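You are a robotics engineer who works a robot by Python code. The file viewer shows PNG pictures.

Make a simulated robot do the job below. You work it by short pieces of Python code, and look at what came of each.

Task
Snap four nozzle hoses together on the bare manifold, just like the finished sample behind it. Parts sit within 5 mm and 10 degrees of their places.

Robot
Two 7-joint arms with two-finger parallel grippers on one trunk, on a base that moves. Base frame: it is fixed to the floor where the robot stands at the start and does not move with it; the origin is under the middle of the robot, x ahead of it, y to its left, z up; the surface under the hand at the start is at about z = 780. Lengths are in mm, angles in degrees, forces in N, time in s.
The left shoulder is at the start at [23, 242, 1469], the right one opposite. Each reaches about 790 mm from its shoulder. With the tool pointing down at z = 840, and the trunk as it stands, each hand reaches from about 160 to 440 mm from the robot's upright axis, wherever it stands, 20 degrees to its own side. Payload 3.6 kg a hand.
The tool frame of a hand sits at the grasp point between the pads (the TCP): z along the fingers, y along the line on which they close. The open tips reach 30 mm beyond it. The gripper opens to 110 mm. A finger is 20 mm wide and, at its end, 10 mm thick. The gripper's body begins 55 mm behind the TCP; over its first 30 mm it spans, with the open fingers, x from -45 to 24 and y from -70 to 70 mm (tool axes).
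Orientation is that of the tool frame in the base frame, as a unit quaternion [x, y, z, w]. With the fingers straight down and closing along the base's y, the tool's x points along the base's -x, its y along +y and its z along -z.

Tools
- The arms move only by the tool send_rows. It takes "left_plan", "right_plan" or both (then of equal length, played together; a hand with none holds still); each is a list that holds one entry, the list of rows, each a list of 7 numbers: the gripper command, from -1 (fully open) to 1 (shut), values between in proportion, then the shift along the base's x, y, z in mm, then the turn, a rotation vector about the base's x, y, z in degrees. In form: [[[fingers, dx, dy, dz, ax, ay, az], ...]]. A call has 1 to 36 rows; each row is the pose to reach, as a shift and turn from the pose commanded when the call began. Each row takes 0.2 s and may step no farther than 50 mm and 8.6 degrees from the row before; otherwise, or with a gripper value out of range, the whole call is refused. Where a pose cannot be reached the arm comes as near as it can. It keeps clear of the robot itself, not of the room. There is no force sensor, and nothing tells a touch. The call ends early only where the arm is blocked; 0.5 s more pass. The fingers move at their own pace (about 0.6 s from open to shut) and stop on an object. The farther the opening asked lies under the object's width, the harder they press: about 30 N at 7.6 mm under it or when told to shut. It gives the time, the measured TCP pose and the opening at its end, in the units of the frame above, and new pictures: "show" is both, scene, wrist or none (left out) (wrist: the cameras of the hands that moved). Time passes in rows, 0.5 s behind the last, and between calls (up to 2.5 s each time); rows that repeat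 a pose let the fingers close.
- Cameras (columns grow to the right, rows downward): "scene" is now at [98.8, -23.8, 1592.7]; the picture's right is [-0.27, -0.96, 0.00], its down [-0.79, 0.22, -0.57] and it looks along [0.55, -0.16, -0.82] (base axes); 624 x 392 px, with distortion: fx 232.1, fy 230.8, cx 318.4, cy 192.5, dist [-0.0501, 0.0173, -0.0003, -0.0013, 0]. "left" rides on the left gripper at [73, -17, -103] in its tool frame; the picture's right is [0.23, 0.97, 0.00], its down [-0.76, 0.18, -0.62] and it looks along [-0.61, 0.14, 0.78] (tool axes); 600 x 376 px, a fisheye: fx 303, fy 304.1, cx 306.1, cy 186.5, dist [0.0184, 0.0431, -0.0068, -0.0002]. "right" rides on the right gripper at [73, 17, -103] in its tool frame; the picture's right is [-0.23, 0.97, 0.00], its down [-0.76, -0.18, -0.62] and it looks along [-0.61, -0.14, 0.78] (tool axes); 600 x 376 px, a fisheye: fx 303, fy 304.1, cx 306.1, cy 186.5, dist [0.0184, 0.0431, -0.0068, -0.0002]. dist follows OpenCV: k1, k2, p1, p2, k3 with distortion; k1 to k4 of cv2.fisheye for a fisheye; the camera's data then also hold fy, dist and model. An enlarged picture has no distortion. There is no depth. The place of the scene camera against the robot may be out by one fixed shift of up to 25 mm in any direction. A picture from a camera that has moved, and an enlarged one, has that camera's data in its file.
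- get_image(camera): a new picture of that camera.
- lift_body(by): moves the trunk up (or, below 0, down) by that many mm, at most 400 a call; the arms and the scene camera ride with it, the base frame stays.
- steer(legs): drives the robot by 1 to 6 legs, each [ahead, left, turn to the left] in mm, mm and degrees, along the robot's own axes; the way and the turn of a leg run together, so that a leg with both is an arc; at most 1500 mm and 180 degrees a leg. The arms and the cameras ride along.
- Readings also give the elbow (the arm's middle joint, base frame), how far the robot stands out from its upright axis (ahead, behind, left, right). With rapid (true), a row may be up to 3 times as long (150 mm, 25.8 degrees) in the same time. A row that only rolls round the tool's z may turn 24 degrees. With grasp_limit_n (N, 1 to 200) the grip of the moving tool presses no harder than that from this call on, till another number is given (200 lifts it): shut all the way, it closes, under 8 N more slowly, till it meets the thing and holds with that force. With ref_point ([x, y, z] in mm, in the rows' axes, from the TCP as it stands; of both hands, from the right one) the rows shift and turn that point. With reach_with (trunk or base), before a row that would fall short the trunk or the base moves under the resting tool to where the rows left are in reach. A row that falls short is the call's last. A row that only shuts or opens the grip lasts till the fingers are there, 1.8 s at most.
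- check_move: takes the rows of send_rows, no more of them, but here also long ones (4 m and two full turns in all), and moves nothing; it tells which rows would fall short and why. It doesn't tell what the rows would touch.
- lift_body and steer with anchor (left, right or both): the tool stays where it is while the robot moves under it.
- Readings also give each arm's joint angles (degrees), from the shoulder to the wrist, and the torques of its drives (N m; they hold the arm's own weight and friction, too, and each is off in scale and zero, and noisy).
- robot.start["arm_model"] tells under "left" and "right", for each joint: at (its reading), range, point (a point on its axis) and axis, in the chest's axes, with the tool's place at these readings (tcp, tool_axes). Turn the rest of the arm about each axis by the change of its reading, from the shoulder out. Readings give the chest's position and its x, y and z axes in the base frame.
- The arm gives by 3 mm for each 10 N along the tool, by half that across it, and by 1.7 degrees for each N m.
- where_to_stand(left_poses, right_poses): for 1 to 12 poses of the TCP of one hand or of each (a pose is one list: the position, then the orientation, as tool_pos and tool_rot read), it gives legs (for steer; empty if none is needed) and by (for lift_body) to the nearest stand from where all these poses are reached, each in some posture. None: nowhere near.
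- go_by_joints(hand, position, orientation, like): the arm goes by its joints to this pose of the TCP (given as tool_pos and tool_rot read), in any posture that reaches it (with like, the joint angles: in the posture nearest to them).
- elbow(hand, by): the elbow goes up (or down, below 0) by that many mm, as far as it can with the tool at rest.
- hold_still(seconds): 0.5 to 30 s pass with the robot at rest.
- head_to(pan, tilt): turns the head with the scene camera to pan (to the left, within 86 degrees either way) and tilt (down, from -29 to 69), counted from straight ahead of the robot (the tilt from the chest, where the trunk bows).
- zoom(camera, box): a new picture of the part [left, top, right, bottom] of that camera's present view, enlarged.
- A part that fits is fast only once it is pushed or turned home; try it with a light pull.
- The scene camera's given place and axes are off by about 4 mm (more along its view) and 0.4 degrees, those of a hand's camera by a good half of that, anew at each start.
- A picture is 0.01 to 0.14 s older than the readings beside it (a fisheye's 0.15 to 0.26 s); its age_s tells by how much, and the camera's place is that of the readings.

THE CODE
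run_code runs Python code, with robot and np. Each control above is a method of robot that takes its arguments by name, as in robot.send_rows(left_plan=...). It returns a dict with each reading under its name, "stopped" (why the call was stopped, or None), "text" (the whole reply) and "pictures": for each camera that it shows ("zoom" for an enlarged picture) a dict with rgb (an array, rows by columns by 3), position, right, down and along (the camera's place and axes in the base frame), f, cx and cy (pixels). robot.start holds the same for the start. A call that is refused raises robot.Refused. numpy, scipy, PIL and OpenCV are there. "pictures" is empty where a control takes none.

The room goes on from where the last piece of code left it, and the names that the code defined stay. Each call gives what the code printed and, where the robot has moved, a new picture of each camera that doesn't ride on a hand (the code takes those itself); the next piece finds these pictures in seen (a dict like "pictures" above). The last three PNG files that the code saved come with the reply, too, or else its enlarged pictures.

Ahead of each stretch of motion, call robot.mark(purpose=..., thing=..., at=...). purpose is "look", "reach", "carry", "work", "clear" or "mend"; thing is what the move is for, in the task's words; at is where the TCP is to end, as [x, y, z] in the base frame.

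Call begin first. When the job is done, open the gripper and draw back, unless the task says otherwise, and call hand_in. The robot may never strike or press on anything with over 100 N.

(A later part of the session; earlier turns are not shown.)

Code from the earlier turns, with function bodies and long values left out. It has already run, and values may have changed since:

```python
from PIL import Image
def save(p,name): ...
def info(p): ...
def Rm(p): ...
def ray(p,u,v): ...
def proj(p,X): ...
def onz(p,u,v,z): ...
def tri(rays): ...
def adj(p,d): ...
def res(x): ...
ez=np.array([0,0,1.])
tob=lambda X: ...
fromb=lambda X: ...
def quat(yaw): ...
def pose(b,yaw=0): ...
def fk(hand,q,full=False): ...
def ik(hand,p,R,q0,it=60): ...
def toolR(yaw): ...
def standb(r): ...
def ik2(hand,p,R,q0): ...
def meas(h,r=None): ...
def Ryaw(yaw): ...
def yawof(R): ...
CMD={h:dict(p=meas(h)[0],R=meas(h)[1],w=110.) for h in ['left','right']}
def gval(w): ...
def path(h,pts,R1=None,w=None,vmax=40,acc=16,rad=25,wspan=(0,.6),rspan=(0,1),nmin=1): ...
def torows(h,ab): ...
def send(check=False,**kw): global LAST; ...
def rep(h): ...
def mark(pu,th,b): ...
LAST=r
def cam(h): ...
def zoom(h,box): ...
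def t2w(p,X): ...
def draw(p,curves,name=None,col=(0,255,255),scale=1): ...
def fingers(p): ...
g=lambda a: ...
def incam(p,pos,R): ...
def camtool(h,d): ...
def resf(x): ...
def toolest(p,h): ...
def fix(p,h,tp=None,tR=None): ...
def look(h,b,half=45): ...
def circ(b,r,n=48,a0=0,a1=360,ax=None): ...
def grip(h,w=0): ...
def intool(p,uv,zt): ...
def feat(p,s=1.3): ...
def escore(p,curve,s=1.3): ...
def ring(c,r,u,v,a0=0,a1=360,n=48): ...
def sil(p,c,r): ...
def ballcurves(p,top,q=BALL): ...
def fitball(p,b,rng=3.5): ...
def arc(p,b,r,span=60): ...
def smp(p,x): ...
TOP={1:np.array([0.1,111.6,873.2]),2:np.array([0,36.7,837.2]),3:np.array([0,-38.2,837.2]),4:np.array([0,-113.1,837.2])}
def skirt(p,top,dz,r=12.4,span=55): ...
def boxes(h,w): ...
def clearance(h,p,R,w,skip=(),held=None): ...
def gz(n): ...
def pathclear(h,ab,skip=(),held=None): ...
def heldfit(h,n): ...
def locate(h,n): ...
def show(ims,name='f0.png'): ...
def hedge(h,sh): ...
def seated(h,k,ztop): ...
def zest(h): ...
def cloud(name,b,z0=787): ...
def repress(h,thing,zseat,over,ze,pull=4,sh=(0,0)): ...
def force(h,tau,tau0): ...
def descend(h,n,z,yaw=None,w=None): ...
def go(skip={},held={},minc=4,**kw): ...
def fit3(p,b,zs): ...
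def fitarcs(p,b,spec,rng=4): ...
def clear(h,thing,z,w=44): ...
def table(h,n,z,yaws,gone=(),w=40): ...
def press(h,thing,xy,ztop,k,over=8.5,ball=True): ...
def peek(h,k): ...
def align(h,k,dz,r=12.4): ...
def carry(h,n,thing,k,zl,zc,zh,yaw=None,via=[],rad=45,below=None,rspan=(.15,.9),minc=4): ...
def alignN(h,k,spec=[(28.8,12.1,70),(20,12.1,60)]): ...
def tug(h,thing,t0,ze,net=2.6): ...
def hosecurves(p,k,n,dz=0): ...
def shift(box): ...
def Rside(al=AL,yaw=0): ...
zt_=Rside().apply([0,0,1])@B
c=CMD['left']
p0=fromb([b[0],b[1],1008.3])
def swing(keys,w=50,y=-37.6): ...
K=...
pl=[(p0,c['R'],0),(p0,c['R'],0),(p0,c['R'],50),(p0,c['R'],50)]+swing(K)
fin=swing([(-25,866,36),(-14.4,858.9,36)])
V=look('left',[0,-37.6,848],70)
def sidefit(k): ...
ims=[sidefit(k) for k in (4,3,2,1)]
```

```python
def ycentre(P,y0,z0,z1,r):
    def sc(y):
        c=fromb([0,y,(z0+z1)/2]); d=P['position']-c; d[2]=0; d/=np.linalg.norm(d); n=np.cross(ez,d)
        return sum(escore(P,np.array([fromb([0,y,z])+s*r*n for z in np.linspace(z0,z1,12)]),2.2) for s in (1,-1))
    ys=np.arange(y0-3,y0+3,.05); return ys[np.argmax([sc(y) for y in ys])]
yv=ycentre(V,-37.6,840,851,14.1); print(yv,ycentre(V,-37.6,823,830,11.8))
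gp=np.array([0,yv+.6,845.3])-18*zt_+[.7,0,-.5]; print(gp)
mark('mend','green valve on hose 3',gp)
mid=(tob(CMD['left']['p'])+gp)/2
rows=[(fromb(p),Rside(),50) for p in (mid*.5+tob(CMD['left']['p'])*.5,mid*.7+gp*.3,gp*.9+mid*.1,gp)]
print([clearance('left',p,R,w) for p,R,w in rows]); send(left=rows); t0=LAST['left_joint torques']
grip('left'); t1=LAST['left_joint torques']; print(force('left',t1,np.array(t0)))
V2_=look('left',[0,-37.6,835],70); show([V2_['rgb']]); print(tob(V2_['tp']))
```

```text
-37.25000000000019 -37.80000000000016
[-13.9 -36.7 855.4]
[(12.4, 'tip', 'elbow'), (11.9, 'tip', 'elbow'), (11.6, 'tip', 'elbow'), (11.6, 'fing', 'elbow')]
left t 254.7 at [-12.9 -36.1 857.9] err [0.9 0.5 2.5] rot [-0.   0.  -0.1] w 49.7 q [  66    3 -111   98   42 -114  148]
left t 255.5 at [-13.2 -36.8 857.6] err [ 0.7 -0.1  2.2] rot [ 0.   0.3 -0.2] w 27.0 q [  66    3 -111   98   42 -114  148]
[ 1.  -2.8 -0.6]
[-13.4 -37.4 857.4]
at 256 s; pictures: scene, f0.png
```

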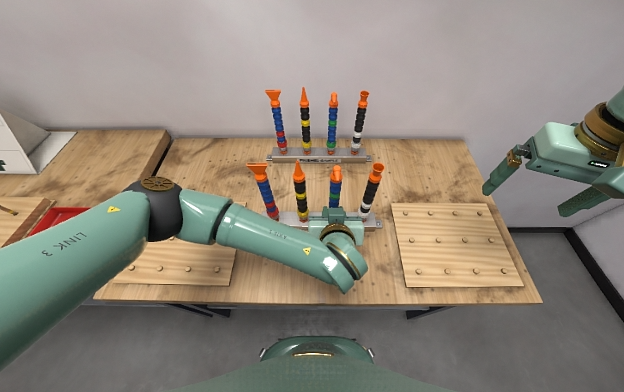

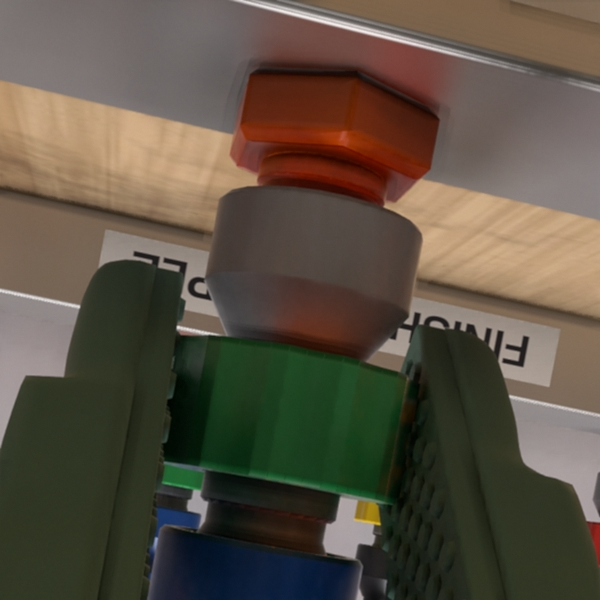

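```python
g0=tob(CMD['left']['p']); Rg=CMD['left']['R']
def gapm():
    P=fix(zoom('left',[255,45,375,165]),'left'); r=[]
    for z0,rr,rng,sp in ((809,10.9,4,25),(838.3,14,4,45)):
        zz=np.arange(z0-rng,z0+rng,.05); r.append(zz[np.argmax([escore(P,arc(P,[0,-37.5,z],rr,sp)) for z in zz])])
    print('hex foot, collar foot',np.array(r),'diff %.2f'%(r[1]-r[0]),'tp',tob(P['tp']),'force',force('left',LAST['left_joint torques'],np.array(t0))); return P['rgb']
ims=[gapm()]
send(left=[(fromb(g0+np.array([2,0,-8.])*f),Rg,0) for f in (.35,.7,1,1,1)]); ims.append(gapm())
show(ims)
```

```text
hex foot, collar foot [806.  840.1] diff 34.10 tp [-13.4 -37.4 857.4] force [ 1.  -2.8 -0.6]
left t 256.6 at [-13.2 -37.6 857.2] err [-1.3 -1.   9.8] rot [ 0.1 -0.5 -0.3] w 27.0 q [  66    3 -111   97   41 -113  148]
hex foot, collar foot [806.5 840.5] diff 34.00 tp [-13.4 -37.4 857.5] force [-2.9 -0.6 17.1]
at 257 s; pictures: scene, f0.png
```

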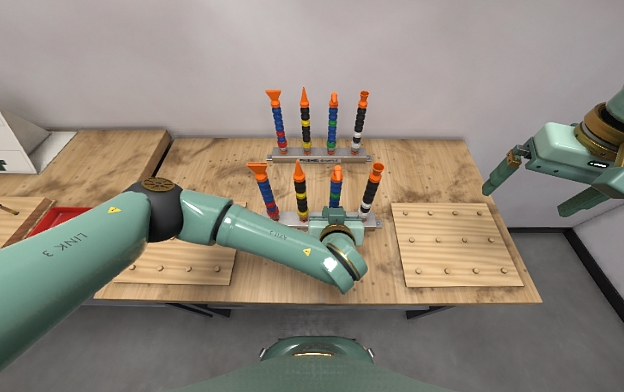

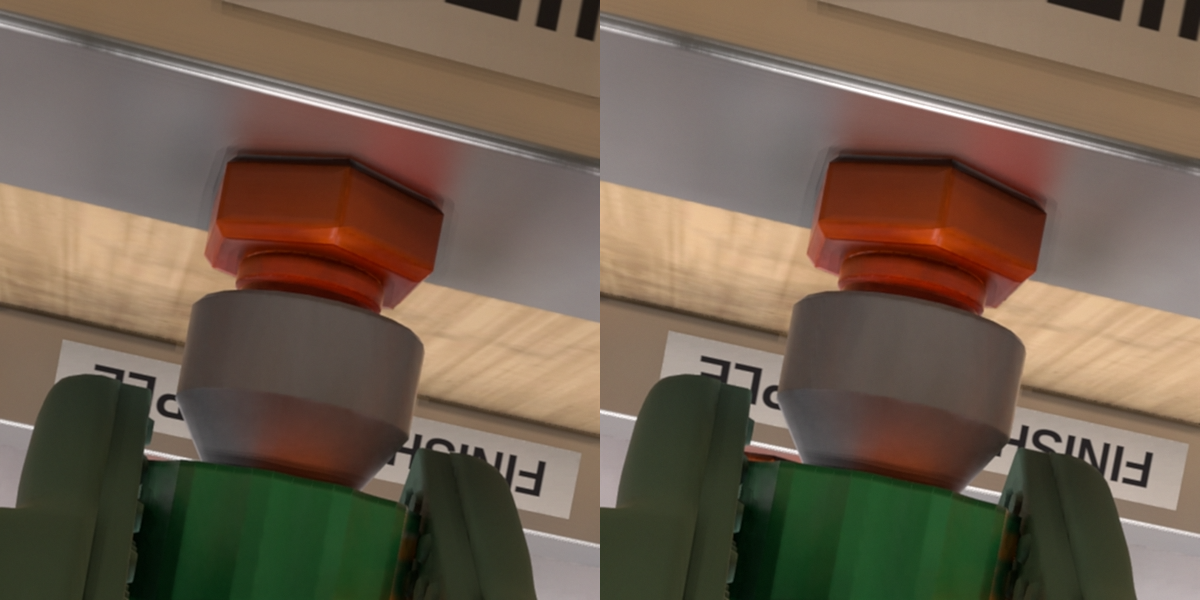

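```python
ims=[sidefit(k) for k in (4,3,2)]
send(left=[(fromb(g0+np.array([2.6,0,-12.5])*f),Rg,0) for f in (.85,1,1,1)]); im=gapm()
ims=[sidefit(k) for k in (4,3,2)]
send(left=[(fromb(g0+np.array([2.6,0,-12.5])*f),Rg,0) for f in (.6,.2,0,0)]); im2=gapm()
ims=[sidefit(k) for k in (4,3,2)]
show([im,im2])
```

```text
4 [824.5 840.  854.4 858.2]
3 [823.8 840.6 854.3 861.4]
2 [824.6 840.2 854.4 861.9]
left t 257.5 at [-13.3 -37.7 856.7] err [-2.  -1.  13.8] rot [-0.2 -1.2 -0.5] w 27.0 q [  66    3 -111   97   40 -113  148]
hex foot, collar foot [806.3 840.3] diff 34.00 tp [-14.1 -37.6 856.9] force [-4.   0.5 26.8]
4 [824.2 840.9 854.4 858. ]
3 [823.4 840.3 854.4 861.2]
2 [824.2 840.9 854.4 862. ]
left t 258.4 at [-13.  -38.1 857.7] err [ 0.8 -1.5  2.3] rot [-0.2 -0.4 -0.3] w 27.0 q [  66    3 -111   98   41 -113  148]
hex foot, collar foot [806.  840.7] diff 34.75 tp [-12.7 -37.6 857.3] force [ 5.  -7.5 -2.9]
4 [824.1 840.8 854.1 857.7]
3 [824.  840.8 854.4 861.5]
2 [823.9 840.7 854.3 861.1]
at 258 s; pictures: scene, f0.png
```

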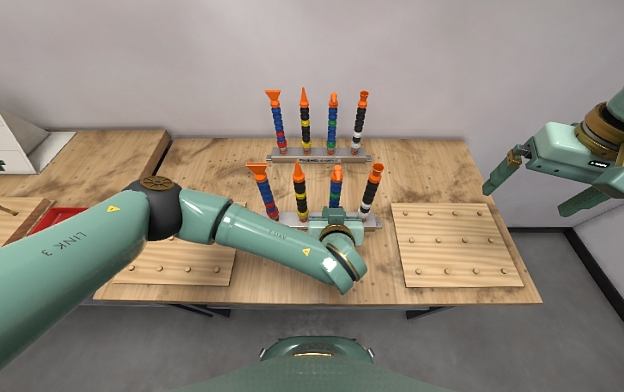

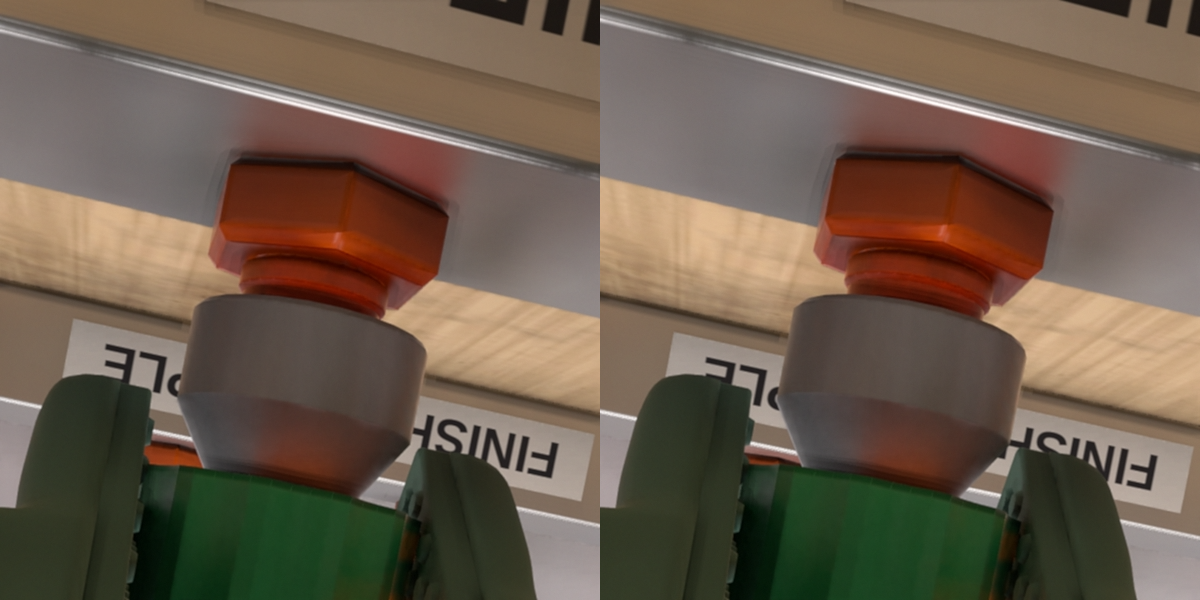

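```python
send(left=[(fromb(g0+np.array([-.6,.6,2.4])),Rg,0) for f in range(3)]); im3=gapm()
ims=[sidefit(k) for k in (4,3,2)]
show([im2,im3])
```

```text
left t 259.4 at [-12.5 -37.7 856.5] err [ 1.9 -1.7 -1.3] rot [-0.2  0.1 -0.5] w 27.0 q [  66    3 -111   98   41 -113  148]
hex foot, collar foot [805.5 840.5] diff 34.95 tp [-13.  -37.2 857.2] force [ 5.9 -9.2 -8.6]
4 [823.6 840.4 854.4 857.4]
3 [823.8 840.5 854.4 861.4]
2 [823.8 840.6 854.2 861.3]
at 259 s; pictures: scene, f0.png
```

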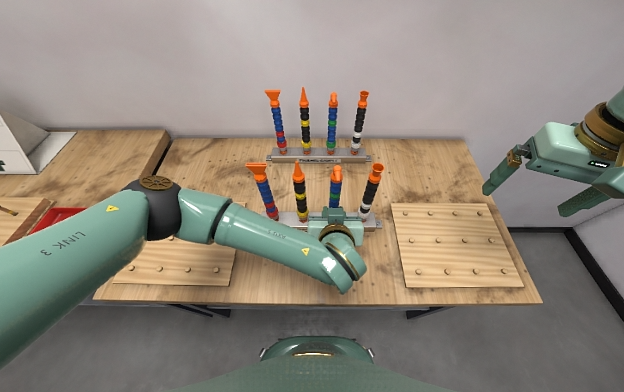

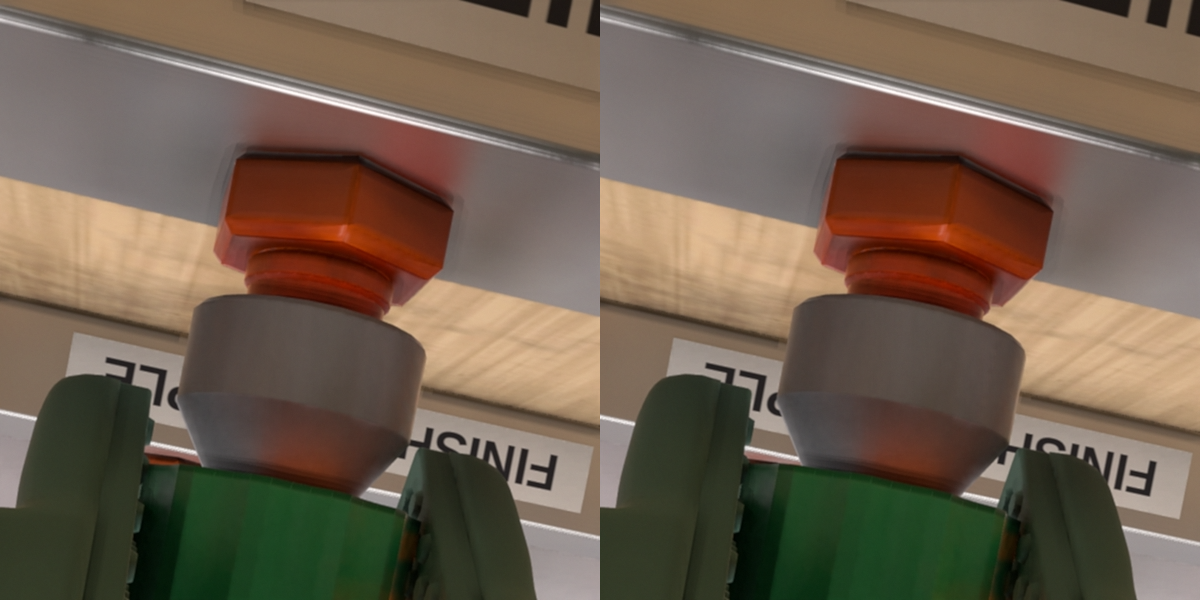

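```python
mark('clear','green valve on hose 3',[-36,-37.6,876])
pn=fromb(g0+np.array([.6,-.8,-.8]))
send(left=[(pn,Rg,0),(pn,Rg,54),(pn,Rg,54)]+swing([(-20,861,36),(-30,870,36),(-36,875,36),(-36,875,36)],54))
ims=[sidefit(k) for k in (4,3,2,1)]; save(cam('left'),'w.png')
def pitches(P,k,zs,r=11.8,rng=2.5,x=0,y=None):
    y=TOP[k][1] if y is None else y; o=[]
    for z0 in zs:
        zz=np.arange(z0-rng,z0+rng,.05); o.append(zz[np.argmax([escore(P,arc(P,[x,y,z],r,45)) for z in zz])])
    return np.array(o)
ims=[]
for k in (4,3,2,1):
    P=look('left',[0,TOP[k][1],875],75); z=pitches(P,k,[860,880,900]); print(k,z,np.diff(z)); ims.append(draw(P,[arc(P,[0,TOP[k][1],a],11.8,70) for a in z]))
Image.fromarray(np.vstack([np.hstack(ims[:2]),np.hstack(ims[2:])])).save('f0.png')
```

```text
left t 261.3 at [-36.5 -37.3 877.4] err [-0.5  0.3  2.4] rot [ 0.2  0.3 -0.1] w 54.3 q [  65    3 -108  104   46 -123  151]
4 [824.8 840.9 854.4 862.4]
3 [824.7 840.3 854.4 862.4]
2 [824.6 840.1 854.4 862.4]
1 [824.6 839.6 854.4 862.4]
4 [862.4 882.1 902.2] [19.7 20. ]
3 [862.4 882.2 902. ] [19.8 19.8]
2 [862.4 882.1 902.3] [19.7 20.2]
1 [862.4 882.  902.1] [19.6 20. ]
at 261 s; pictures: scene, w.png, f0.png
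```

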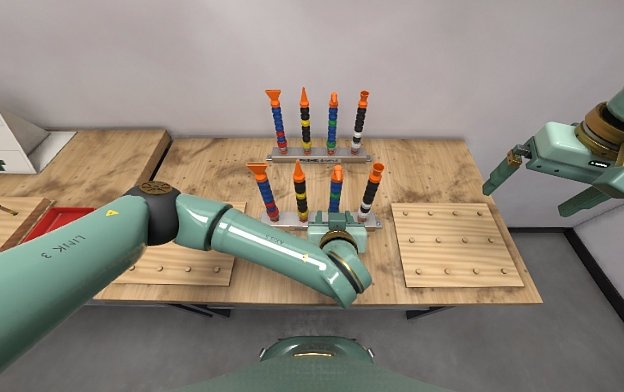

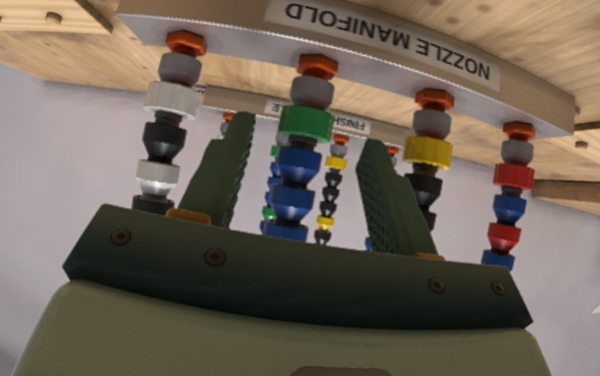

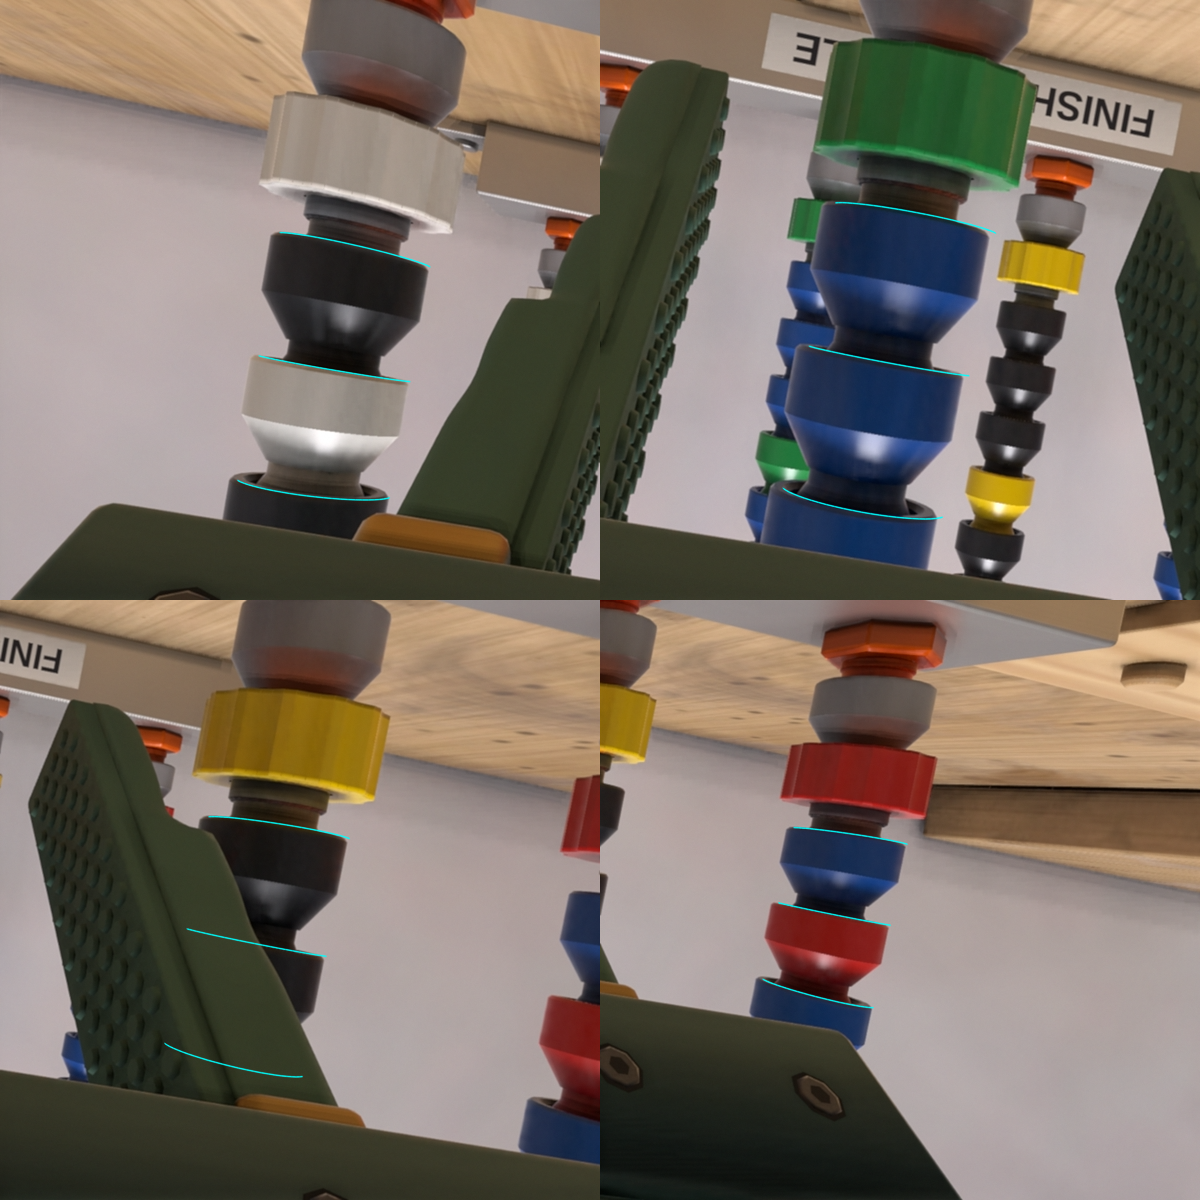

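```python
mark('clear','hose 3',[-58,-37.6,1005])
pl=swing([(-39,884,38),(-44,905,42),(-50,932,47),(-55,960,52),(-58,985,56),(-59,1000,58),(-59,1005,58.5),(-59,1005,58.5)],54)
go(left=pl,minc=8)
save(cam('left'),'w.png'); ims=[]
for k in (4,3,2,1):
    P=look('left',[0,TOP[k][1],955],95); z=pitches(P,k,[902,922,942,962,982],rng=3.5); print(k,z,np.diff(z)); ims.append(draw(P,[arc(P,[0,TOP[k][1],a],11.8,70) for a in z]))
Image.fromarray(np.vstack([np.hstack(ims[:2]),np.hstack(ims[2:])])).save('f0.png')
```

```text
left rows 8 clearance (15.4, 'tip', 'H3')
left t 263.3 at [ -60.1  -37.5 1007.5] err [-1.1  0.1  2.5] rot [ 0.   0.1 -0.3] w 54.3 q [  80    4  -88  117   96 -137  155]
4 [902.8 921.9 941.9 961.9 981.9] [19.2 20.  20.  20. ]
3 [902.1 922.  941.9 961.8 981.8] [19.9 20.  19.9 20. ]
2 [902.  922.  941.9 961.8 981.7] [20.  19.9 19.9 19.9]
1 [902.  921.9 941.9 961.9 981.8] [20.  20.  20.  19.9]
at 263 s; pictures: scene, w.png, f0.png
```

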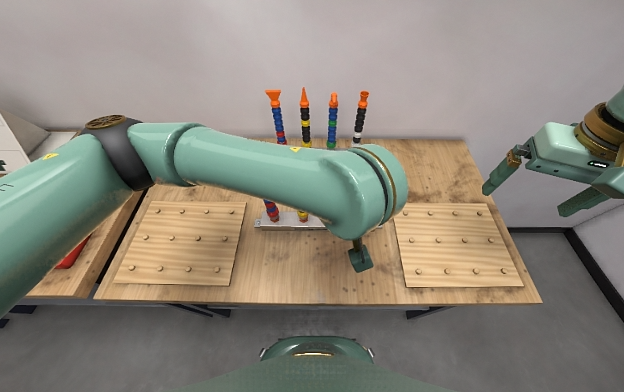

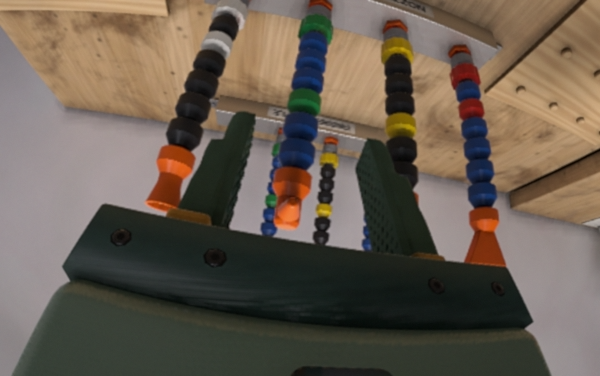

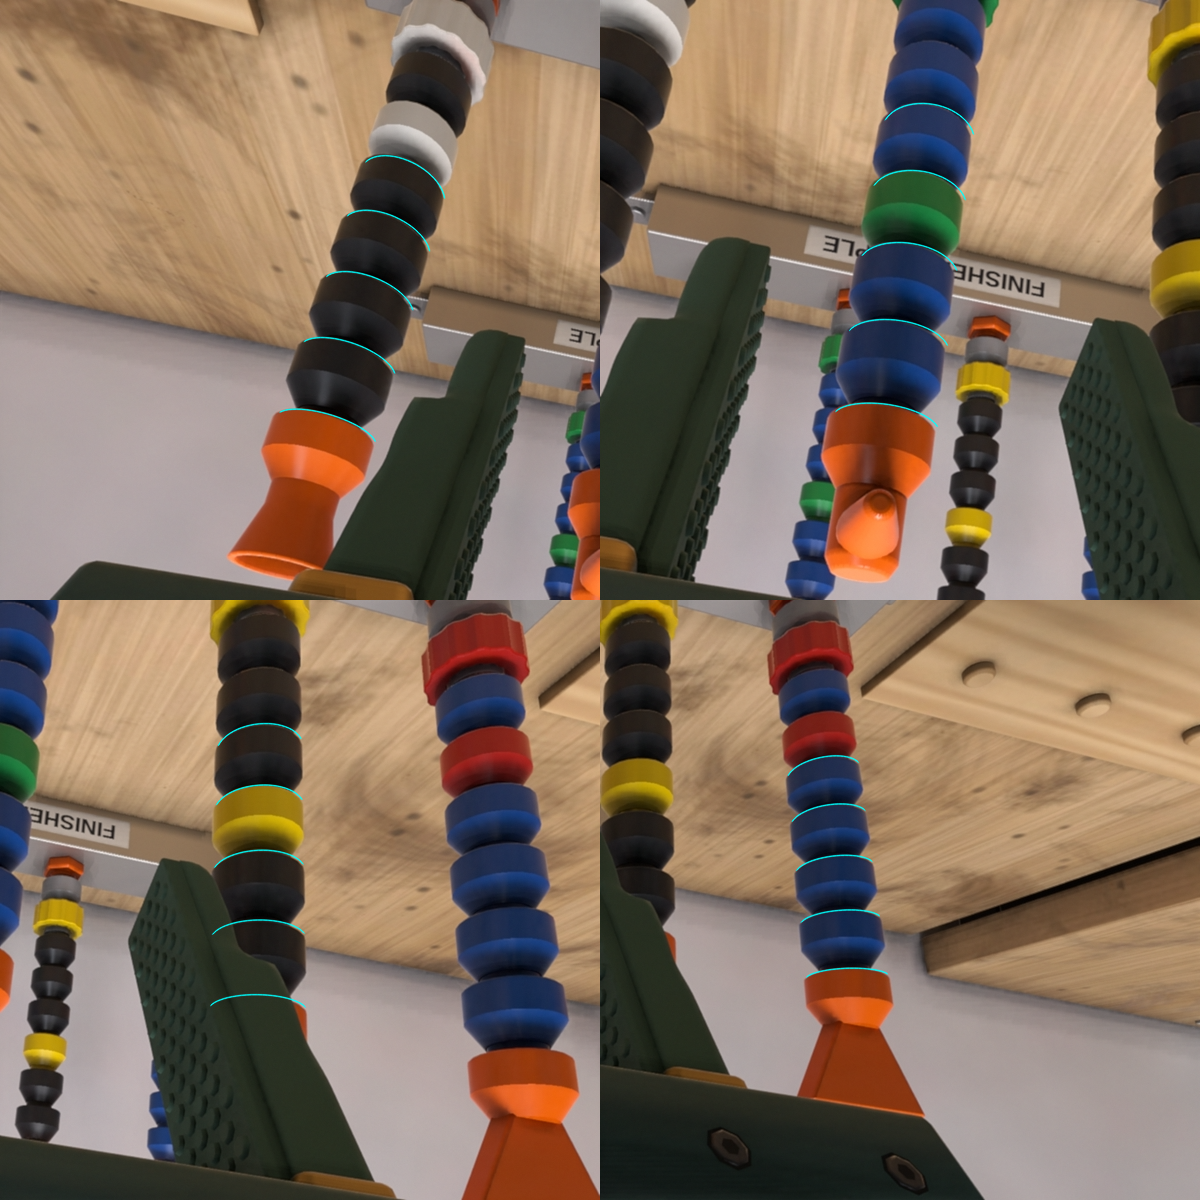

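```python
mark('clear','finished hoses',[-80,340,1060])
go(left=path('left',[[-68,-37.6,1070],[-80,340,1060]],Ryaw(0),110,rad=40,wspan=(.45,.9),rspan=(0,.8)),minc=10)
F1=zoom('scene',[240,82,400,236]); F2=zoom('scene',[244,155,394,236]); F3=zoom('scene',[258,85,378,168])
save(F1,'f0.png'); Image.fromarray(np.vstack([F3['rgb'],F2['rgb']])).save('f1.png')
print(LAST['left_width'],LAST['right_width'])
```

```text
left rows 13 clearance (26.5, 'tip', 'elbow')
left t 266.3 at [ -79.5  341.3 1060.1] err [0.5 1.3 0.1] rot [-0.1  0.1 -0.4] w 109.7 q [  71   75  -58  127  134 -125   94]
109.7 107.4
at 266 s; pictures: scene, f0.png, f1.png
```

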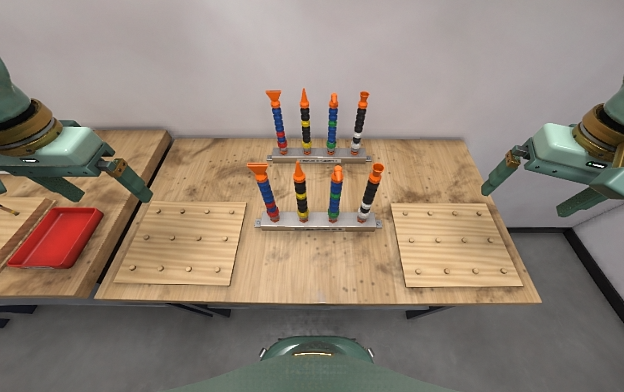

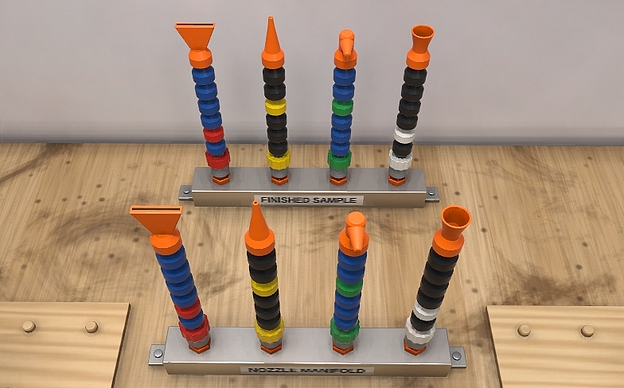

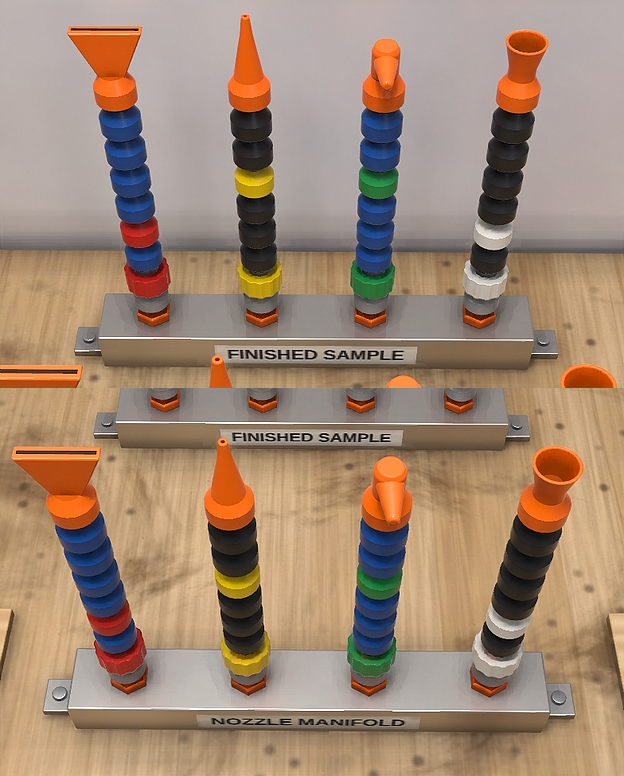

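```python
a_,b_=tob(onz(F2,17,64,1025)),tob(onz(F2,97,64,1025)); print('flat nozzle turn',np.degrees(np.arctan2(-(a_-b_)[0],(a_-b_)[1])))
a_,b_=tob(onz(F2,390,79,1015)),tob(onz(F2,394,131,1008)); print('spout bearing',np.degrees(np.arctan2((b_-a_)[1],(b_-a_)[0])))
```

```text
flat nozzle turn 0.41991513665092833
spout bearing -176.92762647451946
at 266 s; pictures: none, as the robot has not moved
```

Request:
hand_in()

```text
Handed in.
```

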